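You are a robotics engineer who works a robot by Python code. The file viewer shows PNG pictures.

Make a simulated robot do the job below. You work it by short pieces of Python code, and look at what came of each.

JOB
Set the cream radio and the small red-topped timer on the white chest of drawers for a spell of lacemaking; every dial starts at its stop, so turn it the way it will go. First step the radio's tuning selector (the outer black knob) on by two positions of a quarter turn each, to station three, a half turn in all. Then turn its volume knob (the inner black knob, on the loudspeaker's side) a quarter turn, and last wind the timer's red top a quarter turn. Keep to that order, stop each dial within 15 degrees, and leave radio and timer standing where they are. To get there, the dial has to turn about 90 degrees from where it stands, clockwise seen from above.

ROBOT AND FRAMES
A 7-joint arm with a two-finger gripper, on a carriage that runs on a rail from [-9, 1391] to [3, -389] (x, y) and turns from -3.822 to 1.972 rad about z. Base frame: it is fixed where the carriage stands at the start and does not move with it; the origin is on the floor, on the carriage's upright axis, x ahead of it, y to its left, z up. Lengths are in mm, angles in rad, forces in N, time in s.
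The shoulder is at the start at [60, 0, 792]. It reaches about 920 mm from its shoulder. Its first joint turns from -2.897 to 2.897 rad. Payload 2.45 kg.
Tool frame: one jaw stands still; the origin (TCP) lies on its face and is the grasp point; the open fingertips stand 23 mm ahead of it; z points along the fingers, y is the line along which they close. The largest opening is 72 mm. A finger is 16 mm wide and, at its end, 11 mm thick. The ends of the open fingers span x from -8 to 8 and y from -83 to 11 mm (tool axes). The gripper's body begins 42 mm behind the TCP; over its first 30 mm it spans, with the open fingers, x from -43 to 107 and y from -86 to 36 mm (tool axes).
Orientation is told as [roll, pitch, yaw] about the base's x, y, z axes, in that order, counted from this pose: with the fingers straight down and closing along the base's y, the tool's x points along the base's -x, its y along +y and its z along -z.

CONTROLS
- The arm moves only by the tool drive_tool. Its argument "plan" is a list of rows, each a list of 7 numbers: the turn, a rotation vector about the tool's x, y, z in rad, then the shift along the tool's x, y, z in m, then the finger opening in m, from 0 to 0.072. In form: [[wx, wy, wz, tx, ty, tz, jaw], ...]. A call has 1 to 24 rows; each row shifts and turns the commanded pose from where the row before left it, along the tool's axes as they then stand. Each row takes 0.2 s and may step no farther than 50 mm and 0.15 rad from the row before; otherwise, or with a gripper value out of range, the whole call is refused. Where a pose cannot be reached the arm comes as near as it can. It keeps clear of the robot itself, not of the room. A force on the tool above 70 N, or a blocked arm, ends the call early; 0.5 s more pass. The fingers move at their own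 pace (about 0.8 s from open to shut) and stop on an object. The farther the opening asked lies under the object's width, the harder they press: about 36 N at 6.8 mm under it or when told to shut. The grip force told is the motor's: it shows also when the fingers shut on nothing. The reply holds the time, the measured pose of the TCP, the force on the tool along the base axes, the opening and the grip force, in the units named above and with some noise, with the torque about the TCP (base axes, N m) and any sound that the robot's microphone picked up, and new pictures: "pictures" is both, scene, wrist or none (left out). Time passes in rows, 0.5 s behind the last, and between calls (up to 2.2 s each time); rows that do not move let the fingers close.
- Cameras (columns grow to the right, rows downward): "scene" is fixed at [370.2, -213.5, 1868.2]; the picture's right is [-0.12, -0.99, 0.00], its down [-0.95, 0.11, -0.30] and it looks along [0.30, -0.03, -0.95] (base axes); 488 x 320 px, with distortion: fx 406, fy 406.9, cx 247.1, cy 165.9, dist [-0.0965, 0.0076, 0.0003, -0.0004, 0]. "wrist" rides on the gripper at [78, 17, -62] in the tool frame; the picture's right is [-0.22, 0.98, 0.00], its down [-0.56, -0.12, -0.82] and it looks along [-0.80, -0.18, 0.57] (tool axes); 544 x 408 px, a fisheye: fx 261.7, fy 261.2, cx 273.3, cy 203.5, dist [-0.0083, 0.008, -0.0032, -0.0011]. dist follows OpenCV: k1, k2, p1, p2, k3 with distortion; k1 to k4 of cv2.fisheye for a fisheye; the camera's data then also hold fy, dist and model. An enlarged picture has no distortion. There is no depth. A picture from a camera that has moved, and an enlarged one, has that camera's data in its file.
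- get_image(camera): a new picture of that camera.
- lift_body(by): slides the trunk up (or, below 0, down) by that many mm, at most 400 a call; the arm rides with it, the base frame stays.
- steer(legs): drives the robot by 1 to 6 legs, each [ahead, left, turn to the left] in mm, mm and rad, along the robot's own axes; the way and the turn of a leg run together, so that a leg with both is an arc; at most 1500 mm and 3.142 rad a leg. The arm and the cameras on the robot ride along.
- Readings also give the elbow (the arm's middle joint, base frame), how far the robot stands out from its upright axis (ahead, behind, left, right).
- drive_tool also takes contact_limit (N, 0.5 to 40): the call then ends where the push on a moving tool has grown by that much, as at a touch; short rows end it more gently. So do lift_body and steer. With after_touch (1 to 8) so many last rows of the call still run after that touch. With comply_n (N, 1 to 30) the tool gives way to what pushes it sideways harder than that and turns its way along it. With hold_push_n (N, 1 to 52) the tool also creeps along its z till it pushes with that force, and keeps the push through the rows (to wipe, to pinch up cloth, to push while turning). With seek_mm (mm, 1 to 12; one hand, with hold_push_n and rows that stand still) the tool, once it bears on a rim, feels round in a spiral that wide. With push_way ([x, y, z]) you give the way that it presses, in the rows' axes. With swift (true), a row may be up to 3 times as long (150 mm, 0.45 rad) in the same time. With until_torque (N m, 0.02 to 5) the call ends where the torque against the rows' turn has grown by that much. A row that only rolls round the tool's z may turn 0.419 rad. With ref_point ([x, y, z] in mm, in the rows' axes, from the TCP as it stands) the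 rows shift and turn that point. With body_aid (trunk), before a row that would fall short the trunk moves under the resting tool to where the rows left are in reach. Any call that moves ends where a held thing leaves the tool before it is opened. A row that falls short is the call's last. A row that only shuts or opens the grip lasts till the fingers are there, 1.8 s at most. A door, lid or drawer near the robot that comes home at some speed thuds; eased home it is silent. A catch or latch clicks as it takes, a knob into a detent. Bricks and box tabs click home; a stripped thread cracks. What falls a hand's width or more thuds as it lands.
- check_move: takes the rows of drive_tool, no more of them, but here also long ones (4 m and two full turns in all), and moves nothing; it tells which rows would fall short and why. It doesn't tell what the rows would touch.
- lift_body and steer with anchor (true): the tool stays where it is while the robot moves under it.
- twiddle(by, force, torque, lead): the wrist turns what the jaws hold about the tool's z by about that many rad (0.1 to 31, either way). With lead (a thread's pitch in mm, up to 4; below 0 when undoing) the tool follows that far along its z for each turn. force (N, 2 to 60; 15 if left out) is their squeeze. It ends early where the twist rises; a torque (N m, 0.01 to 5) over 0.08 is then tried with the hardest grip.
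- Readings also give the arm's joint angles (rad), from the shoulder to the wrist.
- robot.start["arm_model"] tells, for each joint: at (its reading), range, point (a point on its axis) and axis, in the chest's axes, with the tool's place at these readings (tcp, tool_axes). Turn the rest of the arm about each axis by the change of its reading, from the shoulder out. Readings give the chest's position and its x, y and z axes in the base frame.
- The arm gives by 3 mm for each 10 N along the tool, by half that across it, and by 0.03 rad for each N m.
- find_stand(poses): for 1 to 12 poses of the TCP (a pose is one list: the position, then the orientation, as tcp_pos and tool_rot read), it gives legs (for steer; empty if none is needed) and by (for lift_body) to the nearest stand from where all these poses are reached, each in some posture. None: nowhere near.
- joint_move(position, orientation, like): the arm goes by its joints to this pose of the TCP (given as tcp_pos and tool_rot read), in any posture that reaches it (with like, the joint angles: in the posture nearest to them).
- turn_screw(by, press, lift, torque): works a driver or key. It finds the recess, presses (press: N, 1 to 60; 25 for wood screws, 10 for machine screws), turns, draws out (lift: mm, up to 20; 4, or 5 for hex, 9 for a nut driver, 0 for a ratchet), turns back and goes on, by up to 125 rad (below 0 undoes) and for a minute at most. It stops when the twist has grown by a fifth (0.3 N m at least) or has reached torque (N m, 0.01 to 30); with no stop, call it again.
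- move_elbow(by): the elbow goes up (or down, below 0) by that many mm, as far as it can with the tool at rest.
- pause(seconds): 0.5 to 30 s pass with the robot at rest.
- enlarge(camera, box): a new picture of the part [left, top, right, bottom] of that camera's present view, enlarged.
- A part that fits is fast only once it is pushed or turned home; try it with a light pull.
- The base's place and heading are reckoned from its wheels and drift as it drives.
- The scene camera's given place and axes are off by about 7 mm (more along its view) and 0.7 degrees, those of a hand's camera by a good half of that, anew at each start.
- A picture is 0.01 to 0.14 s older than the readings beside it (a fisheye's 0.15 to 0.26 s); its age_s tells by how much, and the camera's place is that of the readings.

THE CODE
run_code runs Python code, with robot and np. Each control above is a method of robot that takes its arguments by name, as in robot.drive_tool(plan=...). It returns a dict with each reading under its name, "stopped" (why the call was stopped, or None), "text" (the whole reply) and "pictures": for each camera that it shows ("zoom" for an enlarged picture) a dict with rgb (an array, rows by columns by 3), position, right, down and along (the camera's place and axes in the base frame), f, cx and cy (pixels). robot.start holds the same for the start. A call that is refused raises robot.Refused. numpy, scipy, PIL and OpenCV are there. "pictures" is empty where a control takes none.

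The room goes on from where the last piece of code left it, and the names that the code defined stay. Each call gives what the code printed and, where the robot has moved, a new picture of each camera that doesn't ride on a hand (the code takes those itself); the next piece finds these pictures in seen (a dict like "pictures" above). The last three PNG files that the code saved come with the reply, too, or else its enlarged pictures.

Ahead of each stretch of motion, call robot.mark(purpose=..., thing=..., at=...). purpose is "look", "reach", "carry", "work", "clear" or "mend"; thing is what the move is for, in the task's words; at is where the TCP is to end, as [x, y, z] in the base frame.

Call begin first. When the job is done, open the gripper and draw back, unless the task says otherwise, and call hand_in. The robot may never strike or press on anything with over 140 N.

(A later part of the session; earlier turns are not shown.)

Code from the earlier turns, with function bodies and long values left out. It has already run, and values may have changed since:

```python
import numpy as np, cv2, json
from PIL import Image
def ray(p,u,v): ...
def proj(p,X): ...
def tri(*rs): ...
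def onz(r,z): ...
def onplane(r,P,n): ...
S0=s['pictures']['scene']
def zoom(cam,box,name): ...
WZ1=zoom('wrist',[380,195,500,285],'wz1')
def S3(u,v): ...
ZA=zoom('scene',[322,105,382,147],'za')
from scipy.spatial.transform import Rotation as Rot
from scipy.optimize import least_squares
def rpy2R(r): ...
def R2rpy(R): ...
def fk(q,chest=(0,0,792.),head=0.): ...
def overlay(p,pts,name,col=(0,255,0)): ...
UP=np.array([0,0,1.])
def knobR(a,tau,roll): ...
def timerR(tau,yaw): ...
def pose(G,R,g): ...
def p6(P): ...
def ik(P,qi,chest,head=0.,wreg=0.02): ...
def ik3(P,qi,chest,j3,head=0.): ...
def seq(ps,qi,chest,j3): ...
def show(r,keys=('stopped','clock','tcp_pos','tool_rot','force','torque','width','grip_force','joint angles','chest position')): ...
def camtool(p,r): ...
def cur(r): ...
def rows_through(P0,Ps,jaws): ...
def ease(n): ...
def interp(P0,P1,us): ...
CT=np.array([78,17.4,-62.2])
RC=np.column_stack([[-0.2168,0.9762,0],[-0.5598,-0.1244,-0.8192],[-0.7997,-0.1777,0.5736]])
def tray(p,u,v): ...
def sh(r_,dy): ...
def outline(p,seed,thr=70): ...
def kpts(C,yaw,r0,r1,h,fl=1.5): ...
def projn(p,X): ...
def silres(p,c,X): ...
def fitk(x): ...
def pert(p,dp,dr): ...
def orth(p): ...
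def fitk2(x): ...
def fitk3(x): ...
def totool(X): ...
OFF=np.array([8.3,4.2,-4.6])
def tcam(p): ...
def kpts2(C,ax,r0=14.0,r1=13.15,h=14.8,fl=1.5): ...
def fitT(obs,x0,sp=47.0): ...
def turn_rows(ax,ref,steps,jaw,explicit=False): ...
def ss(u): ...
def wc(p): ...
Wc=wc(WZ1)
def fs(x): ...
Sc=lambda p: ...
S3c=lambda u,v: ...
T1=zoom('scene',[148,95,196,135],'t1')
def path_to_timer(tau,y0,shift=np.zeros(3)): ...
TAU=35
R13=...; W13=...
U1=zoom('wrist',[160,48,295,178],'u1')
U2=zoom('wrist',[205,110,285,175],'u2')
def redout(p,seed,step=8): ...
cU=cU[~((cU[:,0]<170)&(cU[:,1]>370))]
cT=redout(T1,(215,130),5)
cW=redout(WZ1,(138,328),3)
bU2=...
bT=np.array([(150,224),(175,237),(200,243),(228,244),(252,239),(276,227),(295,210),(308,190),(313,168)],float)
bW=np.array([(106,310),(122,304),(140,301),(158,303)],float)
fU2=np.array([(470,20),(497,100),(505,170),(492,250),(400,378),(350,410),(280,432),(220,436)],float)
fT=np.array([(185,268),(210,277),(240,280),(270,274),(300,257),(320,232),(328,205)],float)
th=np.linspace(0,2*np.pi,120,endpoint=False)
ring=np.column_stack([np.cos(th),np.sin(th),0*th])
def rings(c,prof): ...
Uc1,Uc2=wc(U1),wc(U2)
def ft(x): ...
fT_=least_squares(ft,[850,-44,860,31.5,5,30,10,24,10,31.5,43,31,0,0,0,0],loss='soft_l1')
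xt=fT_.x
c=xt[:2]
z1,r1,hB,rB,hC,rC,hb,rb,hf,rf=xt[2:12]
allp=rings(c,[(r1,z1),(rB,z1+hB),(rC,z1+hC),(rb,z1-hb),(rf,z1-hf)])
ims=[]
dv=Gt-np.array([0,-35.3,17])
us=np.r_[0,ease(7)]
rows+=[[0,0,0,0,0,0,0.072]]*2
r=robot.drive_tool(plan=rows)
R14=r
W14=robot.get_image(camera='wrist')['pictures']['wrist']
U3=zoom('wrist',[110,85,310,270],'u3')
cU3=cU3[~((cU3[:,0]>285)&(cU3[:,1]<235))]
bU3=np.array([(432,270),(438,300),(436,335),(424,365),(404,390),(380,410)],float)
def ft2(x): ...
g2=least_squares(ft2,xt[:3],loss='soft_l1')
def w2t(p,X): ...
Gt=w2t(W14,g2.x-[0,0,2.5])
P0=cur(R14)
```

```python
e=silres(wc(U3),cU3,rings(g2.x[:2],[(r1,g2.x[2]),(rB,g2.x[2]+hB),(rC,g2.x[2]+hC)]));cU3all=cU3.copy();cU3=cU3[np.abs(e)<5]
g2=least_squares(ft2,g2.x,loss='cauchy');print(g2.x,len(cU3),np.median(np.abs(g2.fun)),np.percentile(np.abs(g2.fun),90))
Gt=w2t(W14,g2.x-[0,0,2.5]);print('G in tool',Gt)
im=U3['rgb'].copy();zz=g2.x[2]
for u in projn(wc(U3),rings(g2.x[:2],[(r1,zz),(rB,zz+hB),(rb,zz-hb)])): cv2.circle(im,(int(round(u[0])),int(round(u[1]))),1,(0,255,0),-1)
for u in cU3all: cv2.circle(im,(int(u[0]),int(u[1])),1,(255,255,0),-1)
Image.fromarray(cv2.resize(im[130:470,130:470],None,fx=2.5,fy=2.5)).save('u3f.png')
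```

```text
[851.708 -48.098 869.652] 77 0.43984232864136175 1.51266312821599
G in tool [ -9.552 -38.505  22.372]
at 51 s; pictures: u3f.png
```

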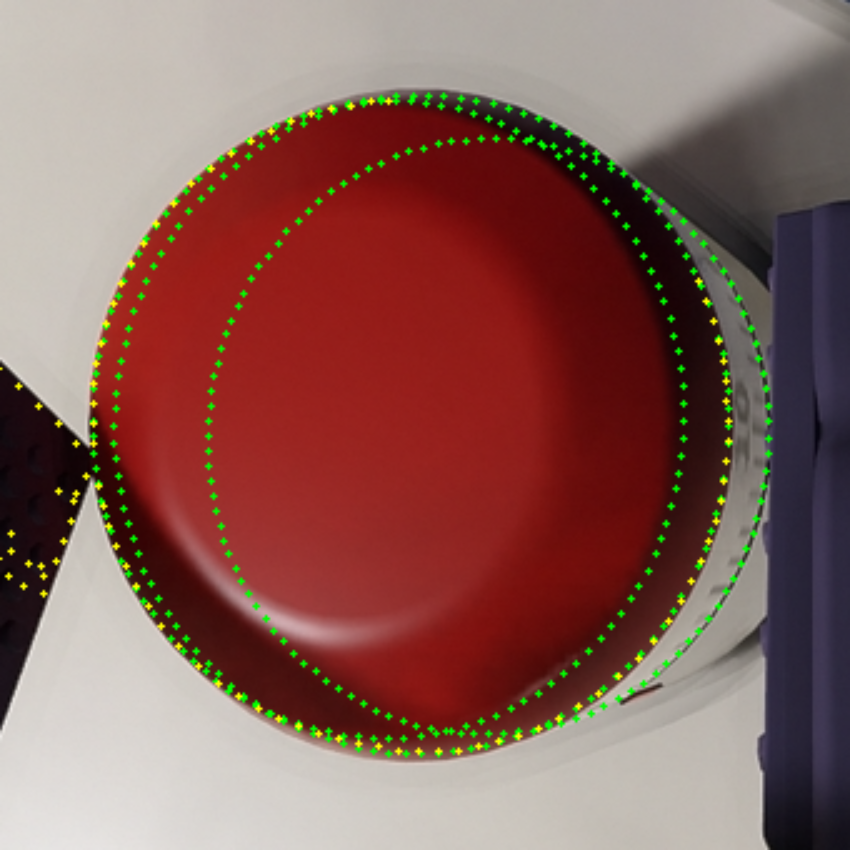

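```python
dv=np.array([-9.4,-38.6,22.2])-np.array([0,-31.4,17])
P0=cur(R14);robot.mark(purpose='reach',thing="timer's red top",at=[float(v) for v in P0[0]+P0[1]@dv])
fr=[(.3,.35),(.4,.25),(.3,.25),(0,.15)]
rows=[[0,0,0,dv[0]*f_/1000,dv[1]*g_/1000,dv[2]*f_/1000,j] for (f_,g_),j in zip(fr,(.072,.072,.072,.068))]+[[0,0,0,0,0,0,.0565]]*3
r=robot.drive_tool(plan=[[float(v) for v in r_] for r_ in rows]);show(r);R15=r
W15=robot.get_image(camera='wrist')['pictures']['wrist']
U4=zoom('wrist',[110,85,310,270],'u4')
T4=zoom('scene',[140,85,230,155],'t4')
```

```text
clock: 53.2
tcp_pos: [860.2, -81.4, 876.5]
tool_rot: [-0.001, 0.962, -2.481]
force: [-0.7, 1.0, 0.3]
mean force: [-0.39, 0.45, 0.46]
torque: [-0.01, -0.03, 0.0]
width: 60.8
grip_force: 20.9
joint angles: [0.546, 1.59, 1.677, 0.901, 2.107, -0.867, -0.253]
elbow: [425.6, -246.9, 960.0]
joints allow a turn about the tool's z of: [3.665, -2.793]
trunk travel left (down, up): [-446.0, 144.0]
robot x, y, heading: [1.2, -64.8, -0.005]
stands out: [885.0, 228.0, 1667.0, 536.0]
chest position: [1.4, -64.0, 964.6]
chest axes: [[1.0, -0.0065, 0.0], [0.0065, 1.0, 0.0], [0.0, 0.0, 1.0]]
u4 2.21 times; it has an f, cx and cy of its own (544, 544, 3)
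t4 4.54 times; it has an f, cx and cy of its own (321, 488, 3)
at 53 s; pictures: scene, u4.png, t4.png
```

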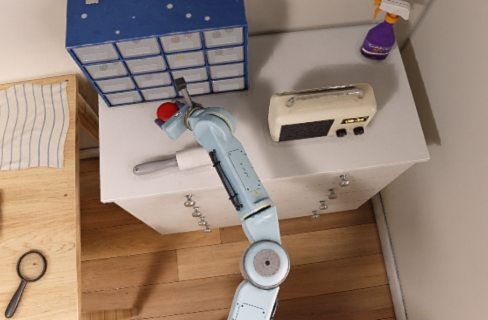

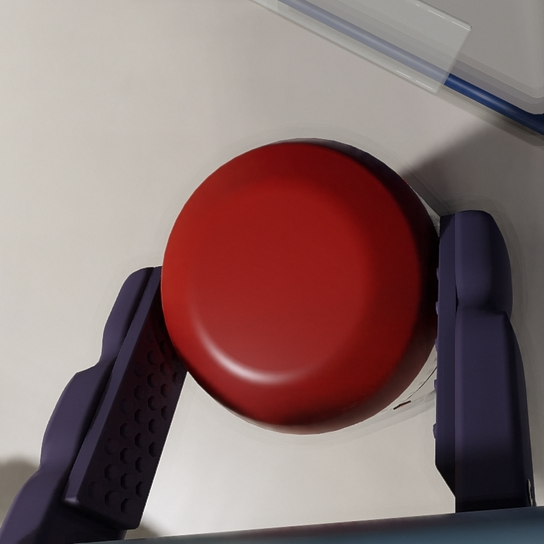

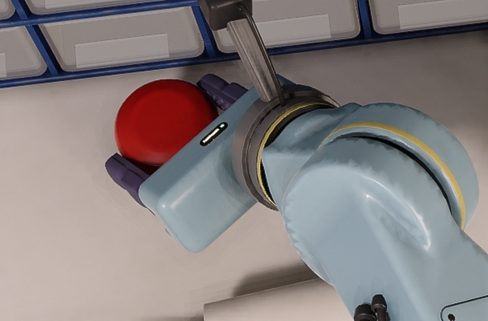

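```python
cU4=redout(U4,(290,280));cU4=cU4[~((cU4[:,0]>295)&(cU4[:,1]<215))];cU4=cU4[(np.hypot(cU4[:,0]-299,cU4[:,1]-287)<152)&(np.hypot(cU4[:,0]-299,cU4[:,1]-287)>132)&(cU4[:,0]<432)]
k_=0.992
def ft3(x):
    return np.r_[silres(wc(U4),cU4,rings(x[:2],[(r1*k_,x[2]),(rB*k_,x[2]+hB),(rC*k_,x[2]+hC)]))]
g3=least_squares(ft3,g2.x,loss='cauchy');Gt=w2t(W15,g3.x-[0,0,2.5]);print(g3.x,Gt,np.median(np.abs(g3.fun)))
P0=cur(R15);dn=P0[1].T@-UP;dn=np.array([dn[0],0,dn[2]]);dn/=np.linalg.norm(dn)
print('low corner above band bottom',(w2t(W15,g3.x-[0,0,hb])-np.array([-8,0,23]))@dn)
refT=np.array([Gt[0],-30.5,Gt[2]])
st1=np.array([0,.02,.04,.06,.06,.03]);st2=np.array([.04,.07,.1]+[.11]*9+[.08,.05,.03]);st2*=(np.pi/2-st1.sum())/st2.sum()
ck=robot.check_move(plan=turn_rows(dn,refT,np.r_[st1,st2],56.5,True));print(ck['text'])
Rq2=Rot.from_rotvec(dn*np.pi/2).as_matrix();end=P0[0]+P0[1]@(refT-Rq2@refT)
robot.mark(purpose='work',thing="timer's red top",at=[float(v) for v in end])
U5a=zoom('wrist',[215,160,285,240],'u5a')
if 'every row' in ck['text'] and np.linalg.norm(Gt-[0,-30.5,17])<4:
    r=robot.drive_tool(plan=turn_rows(dn,refT,list(st1)+[0,0],56.5),ref_point=[float(v) for v in refT],hold_push_n=6,push_way=[float(v) for v in dn]);show(r);R16=r
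    print('turned',np.degrees(Rot.from_matrix(cur(r)[1]@P0[1].T).as_rotvec()))
    U5=zoom('wrist',[215,160,285,240],'u5')
    T5=zoom('scene',[140,85,230,155],'t5')
```

```text
[851.091 -47.99  870.574] [  0.435 -31.19   16.809] 1.0151275893218425
low corner above band bottom 2.8651213607217696
every row is in reach
u5a 6.62 times; it has an f, cx and cy of its own (544, 544, 3)
clock: 55.0
tcp_pos: [853.3, -81.8, 875.8]
tool_rot: [-0.003, 0.965, -2.688]
force: [1.6, 1.2, 7.0]
mean force: [1.7, 1.08, 6.08]
torque: [0.08, -0.09, -0.06]
width: 60.8
grip_force: 21.3
joint angles: [0.597, 1.482, 1.447, 1.093, 1.833, -0.621, 0.204]
elbow: [414.1, -265.2, 994.9]
joints allow a turn about the tool's z of: [3.491, -3.142]
trunk travel left (down, up): [-446.0, 144.0]
robot x, y, heading: [1.2, -64.8, -0.005]
stands out: [879.0, 228.0, 1667.0, 536.0]
chest position: [1.0, -64.0, 964.6]
chest axes: [[1.0, -0.0065, 0.0005], [0.0065, 1.0, 0.0], [-0.0005, 0.0, 1.0]]
turned [  0.147  -0.112 -11.766]
u5 6.62 times; it has an f, cx and cy of its own (544, 544, 3)
t5 4.54 times; it has an f, cx and cy of its own (321, 488, 3)
at 55 s; pictures: scene, u5a.png, u5.png, t5.png
```

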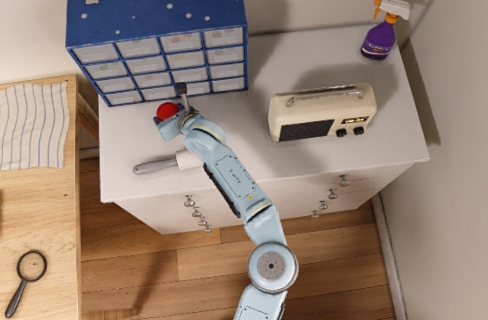

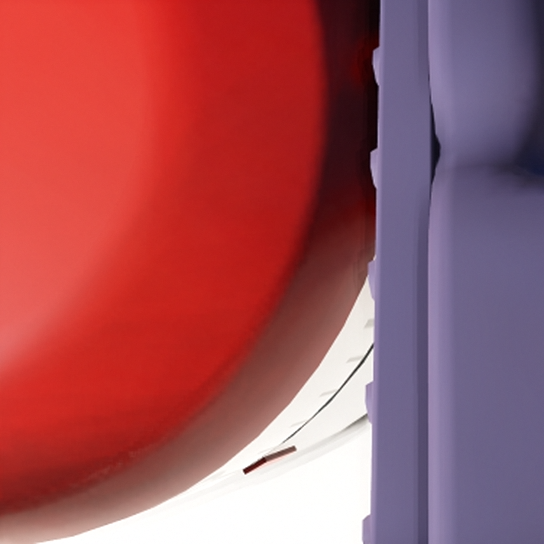

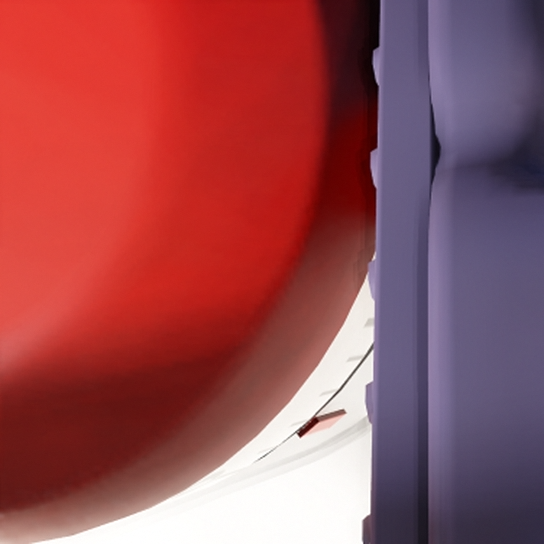

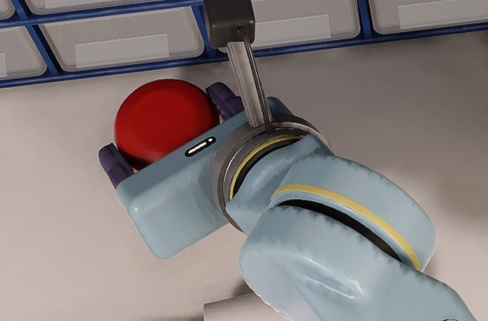

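```python
st2*= (np.radians(91)-st1.sum())/st2.sum()
print(robot.check_move(plan=turn_rows(dn,refT,st2,56.5,True))['text'])
r=robot.drive_tool(plan=turn_rows(dn,refT,list(st2)+[0,0],56.5),ref_point=[float(v) for v in refT],hold_push_n=6,push_way=[float(v) for v in dn]);show(r);R17=r
print('turned',np.degrees(Rot.from_matrix(cur(r)[1]@cur(R15)[1].T).as_rotvec()),'aim',end)
W17=robot.get_image(camera='wrist')['pictures']['wrist'];Image.fromarray(W17['rgb']).save('w17.png')
T6=zoom('scene',[148,95,196,135],'t6')
U6=zoom('wrist',[110,85,310,270],'u6')
```

```text
every row is in reach
clock: 58.7
tcp_pos: [820.3, -55.9, 877.0]
tool_rot: [-0.004, 0.968, 2.216]
force: [-0.7, -1.2, 7.0]
mean force: [0.76, 0.0, 5.29]
torque: [0.05, -0.11, 0.0]
width: 60.8
grip_force: 20.5
joint angles: [0.159, 1.297, 0.979, 0.974, 1.669, -1.67, 2.318]
elbow: [455.5, -101.0, 1052.3]
joints allow a turn about the tool's z of: [0.698, -5.236]
trunk travel left (down, up): [-446.0, 144.0]
robot x, y, heading: [1.2, -64.8, -0.005]
stands out: [890.0, 228.0, 1667.0, 536.0]
chest position: [0.9, -64.1, 964.6]
chest axes: [[1.0, -0.0065, 0.0006], [0.0065, 1.0, 0.0001], [-0.0006, -0.0001, 1.0]]
turned [  0.057  -0.394 -90.74 ] aim [819.853 -56.366 876.525]
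t6 7.92 times; it has an f, cx and cy of its own (321, 488, 3)
u6 2.21 times; it has an f, cx and cy of its own (544, 544, 3)
at 59 s; pictures: scene, w17.png, t6.png, u6.png
```

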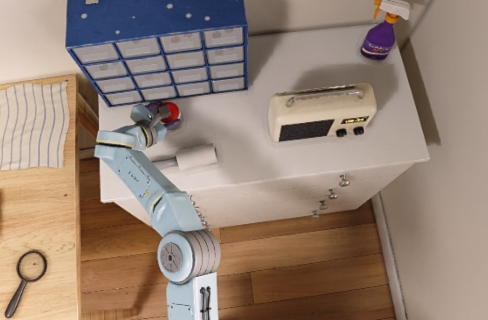

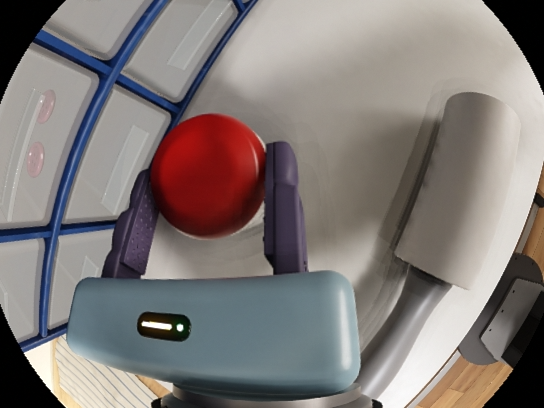

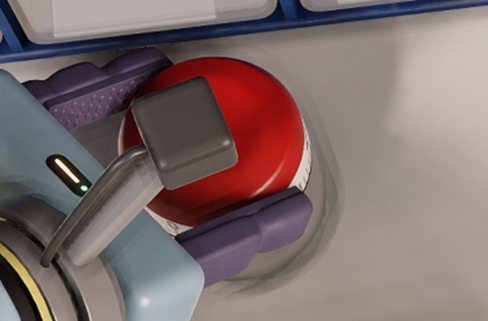

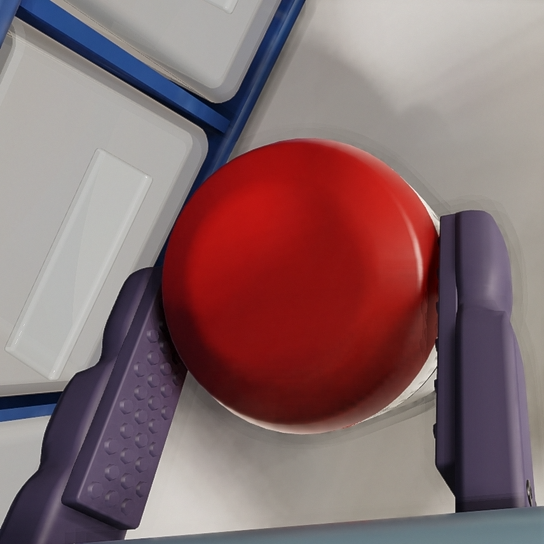

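```python
P0=cur(R17);p0,Rn=P0;zt=Rn[:,2]
pA=p0+UP*1.2;pB=pA+Rn[:,1]*4.3
pE=np.array([660,0,1000.]);c1=pB-zt*95
Ps=[(pA,Rn),(pA,Rn),(pB,Rn)];jw=[56.5,72,72]
RE=timerR(TAU,-30)
us=np.r_[0.03,0.08,0.08+0.92*ease(9)]
for u,q_ in zip(us,interp((pB,Rn),(pE,RE),ss((us-0.3)/0.7))):
    Ps.append(((1-u)**2*pB+2*u*(1-u)*c1+u*u*pE,q_[1]));jw.append(72)
rows=rows_through(P0,Ps,jw);print(robot.check_move(plan=rows)['text'])
robot.mark(purpose='clear',thing="timer's red top",at=[float(v) for v in pE])
r=robot.drive_tool(plan=rows);show(r);R18=r
T7=zoom('scene',[148,95,196,135],'t7')
ZA4=zoom('scene',[322,105,382,147],'za4')
Image.fromarray(np.vstack([np.hstack([T1['rgb'],T7['rgb']]),np.hstack([ZA['rgb'],ZA4['rgb']])])).save('cmp.png')
```

```text
every row is in reach
clock: 62.2
tcp_pos: [663.2, -1.7, 998.2]
tool_rot: [0.006, 0.954, 2.621]
force: [-0.1, -0.7, -0.1]
torque: [0.0, 0.02, 0.02]
width: 72.1
grip_force: 0.0
joint angles: [0.469, 0.869, 1.216, 1.82, 1.721, -1.607, 2.414]
elbow: [359.9, -177.1, 1215.5]
joints allow a turn about the tool's z of: [0.524, -5.411]
trunk travel left (down, up): [-447.0, 143.0]
robot x, y, heading: [1.2, -64.8, -0.005]
stands out: [723.0, 228.0, 1667.0, 536.0]
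chest position: [1.5, -65.1, 963.3]
chest axes: [[1.0, -0.0065, 0.0], [0.0065, 1.0, 0.0], [0.0, 0.0, 1.0]]
t7 7.92 times; it has an f, cx and cy of its own (321, 488, 3)
za4 7.51 times; it has an f, cx and cy of its own (321, 488, 3)
at 62 s; pictures: scene, t7.png, za4.png, cmp.png
```

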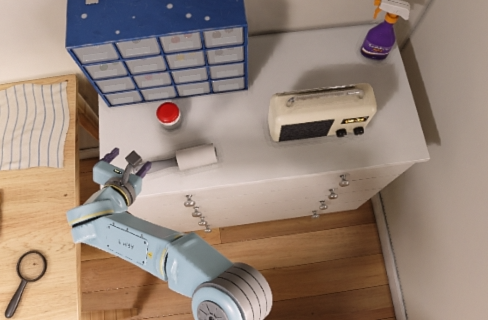

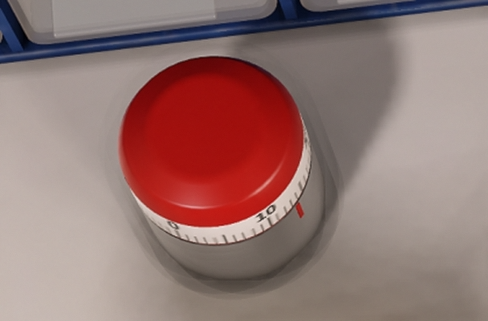

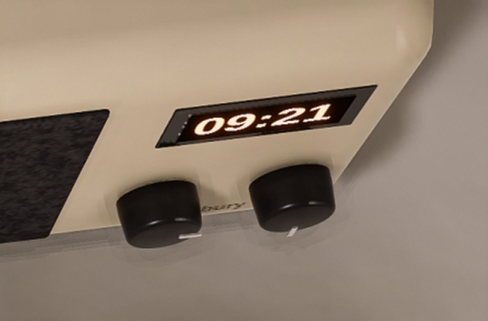

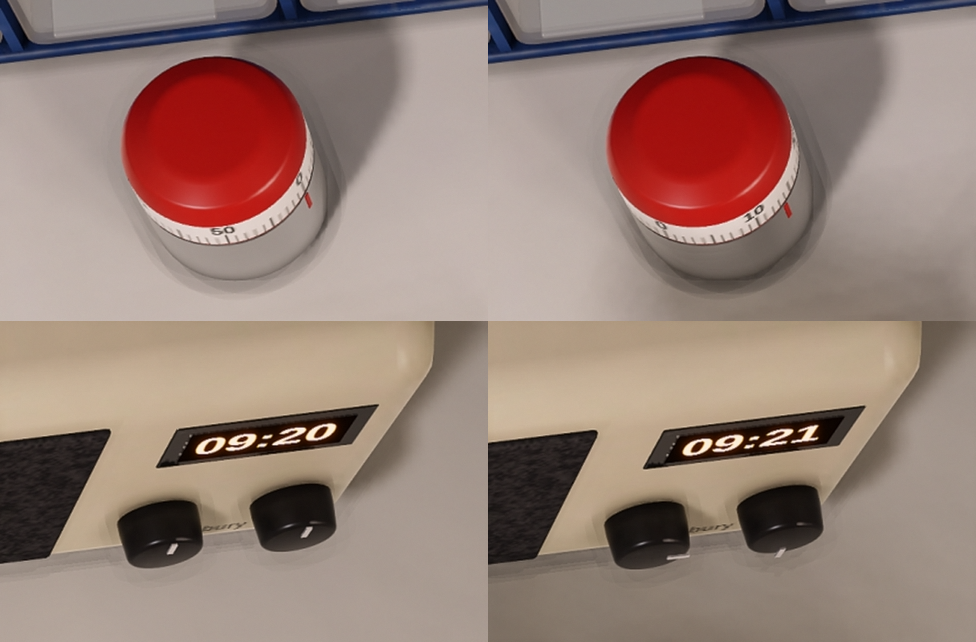

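```python
def big(p,box,k): 
    return cv2.resize(p['rgb'][box[1]:box[3],box[0]:box[2]],None,fx=k,fy=k,interpolation=cv2.INTER_CUBIC)
r=robot.pause(seconds=3);print(r['clock'])
T8=zoom('scene',[148,95,196,135],'t8')
ZA5=zoom('scene',[322,105,382,147],'za5')
Image.fromarray(np.vstack([big(p,(150,165,330,260),5) for p in(T1,T7,T8)])).save('band.png')
Image.fromarray(np.vstack([big(p,(110,170,350,260),4) for p in(ZA,ZA5)])).save('marks.png')
SF=robot.get_image(camera='scene')['pictures']['scene']
Image.fromarray(np.hstack([S0['rgb'],SF['rgb']])).save('final.png')
```

```text
65.2
t8 7.92 times; it has an f, cx and cy of its own (321, 488, 3)
za5 7.51 times; it has an f, cx and cy of its own (321, 488, 3)
at 65 s; pictures: scene, band.png, marks.png, final.png
```

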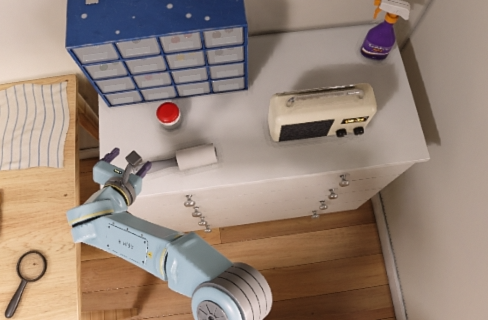

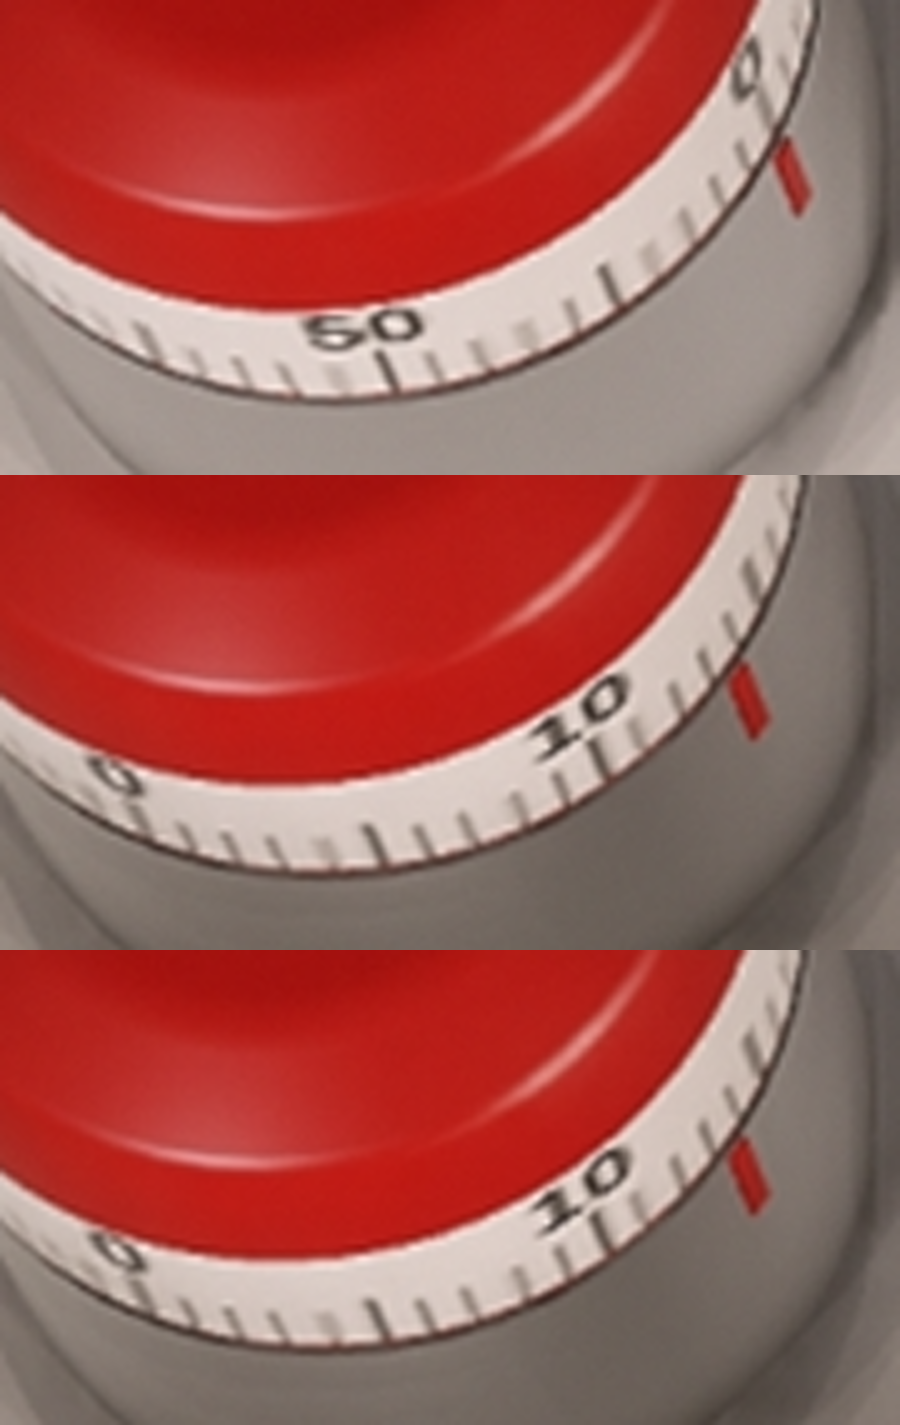

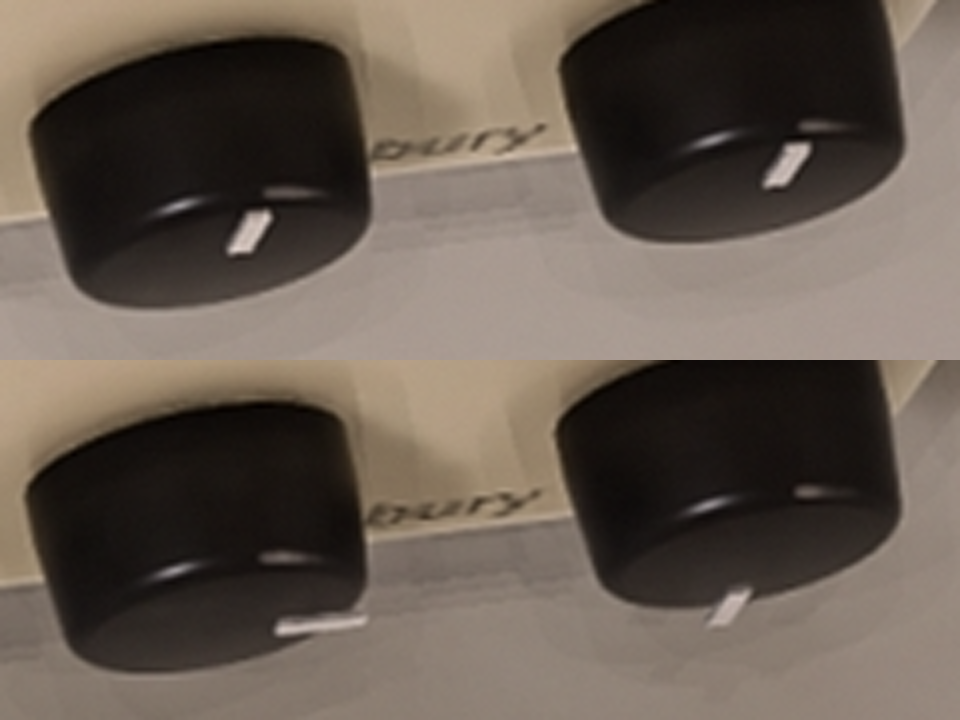

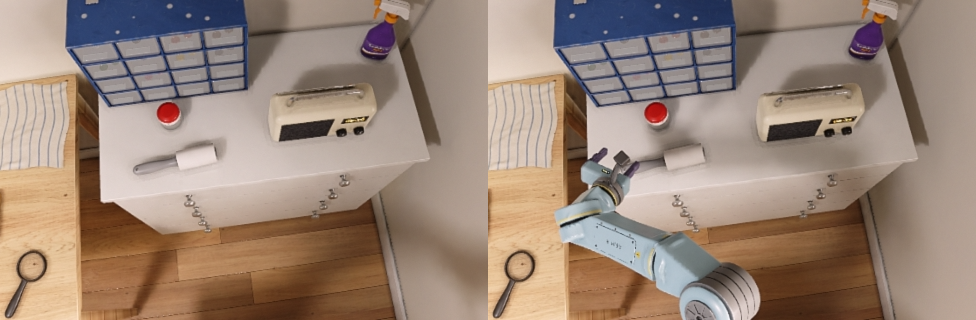

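Request:
hand_in()

```text
Handed in.
```

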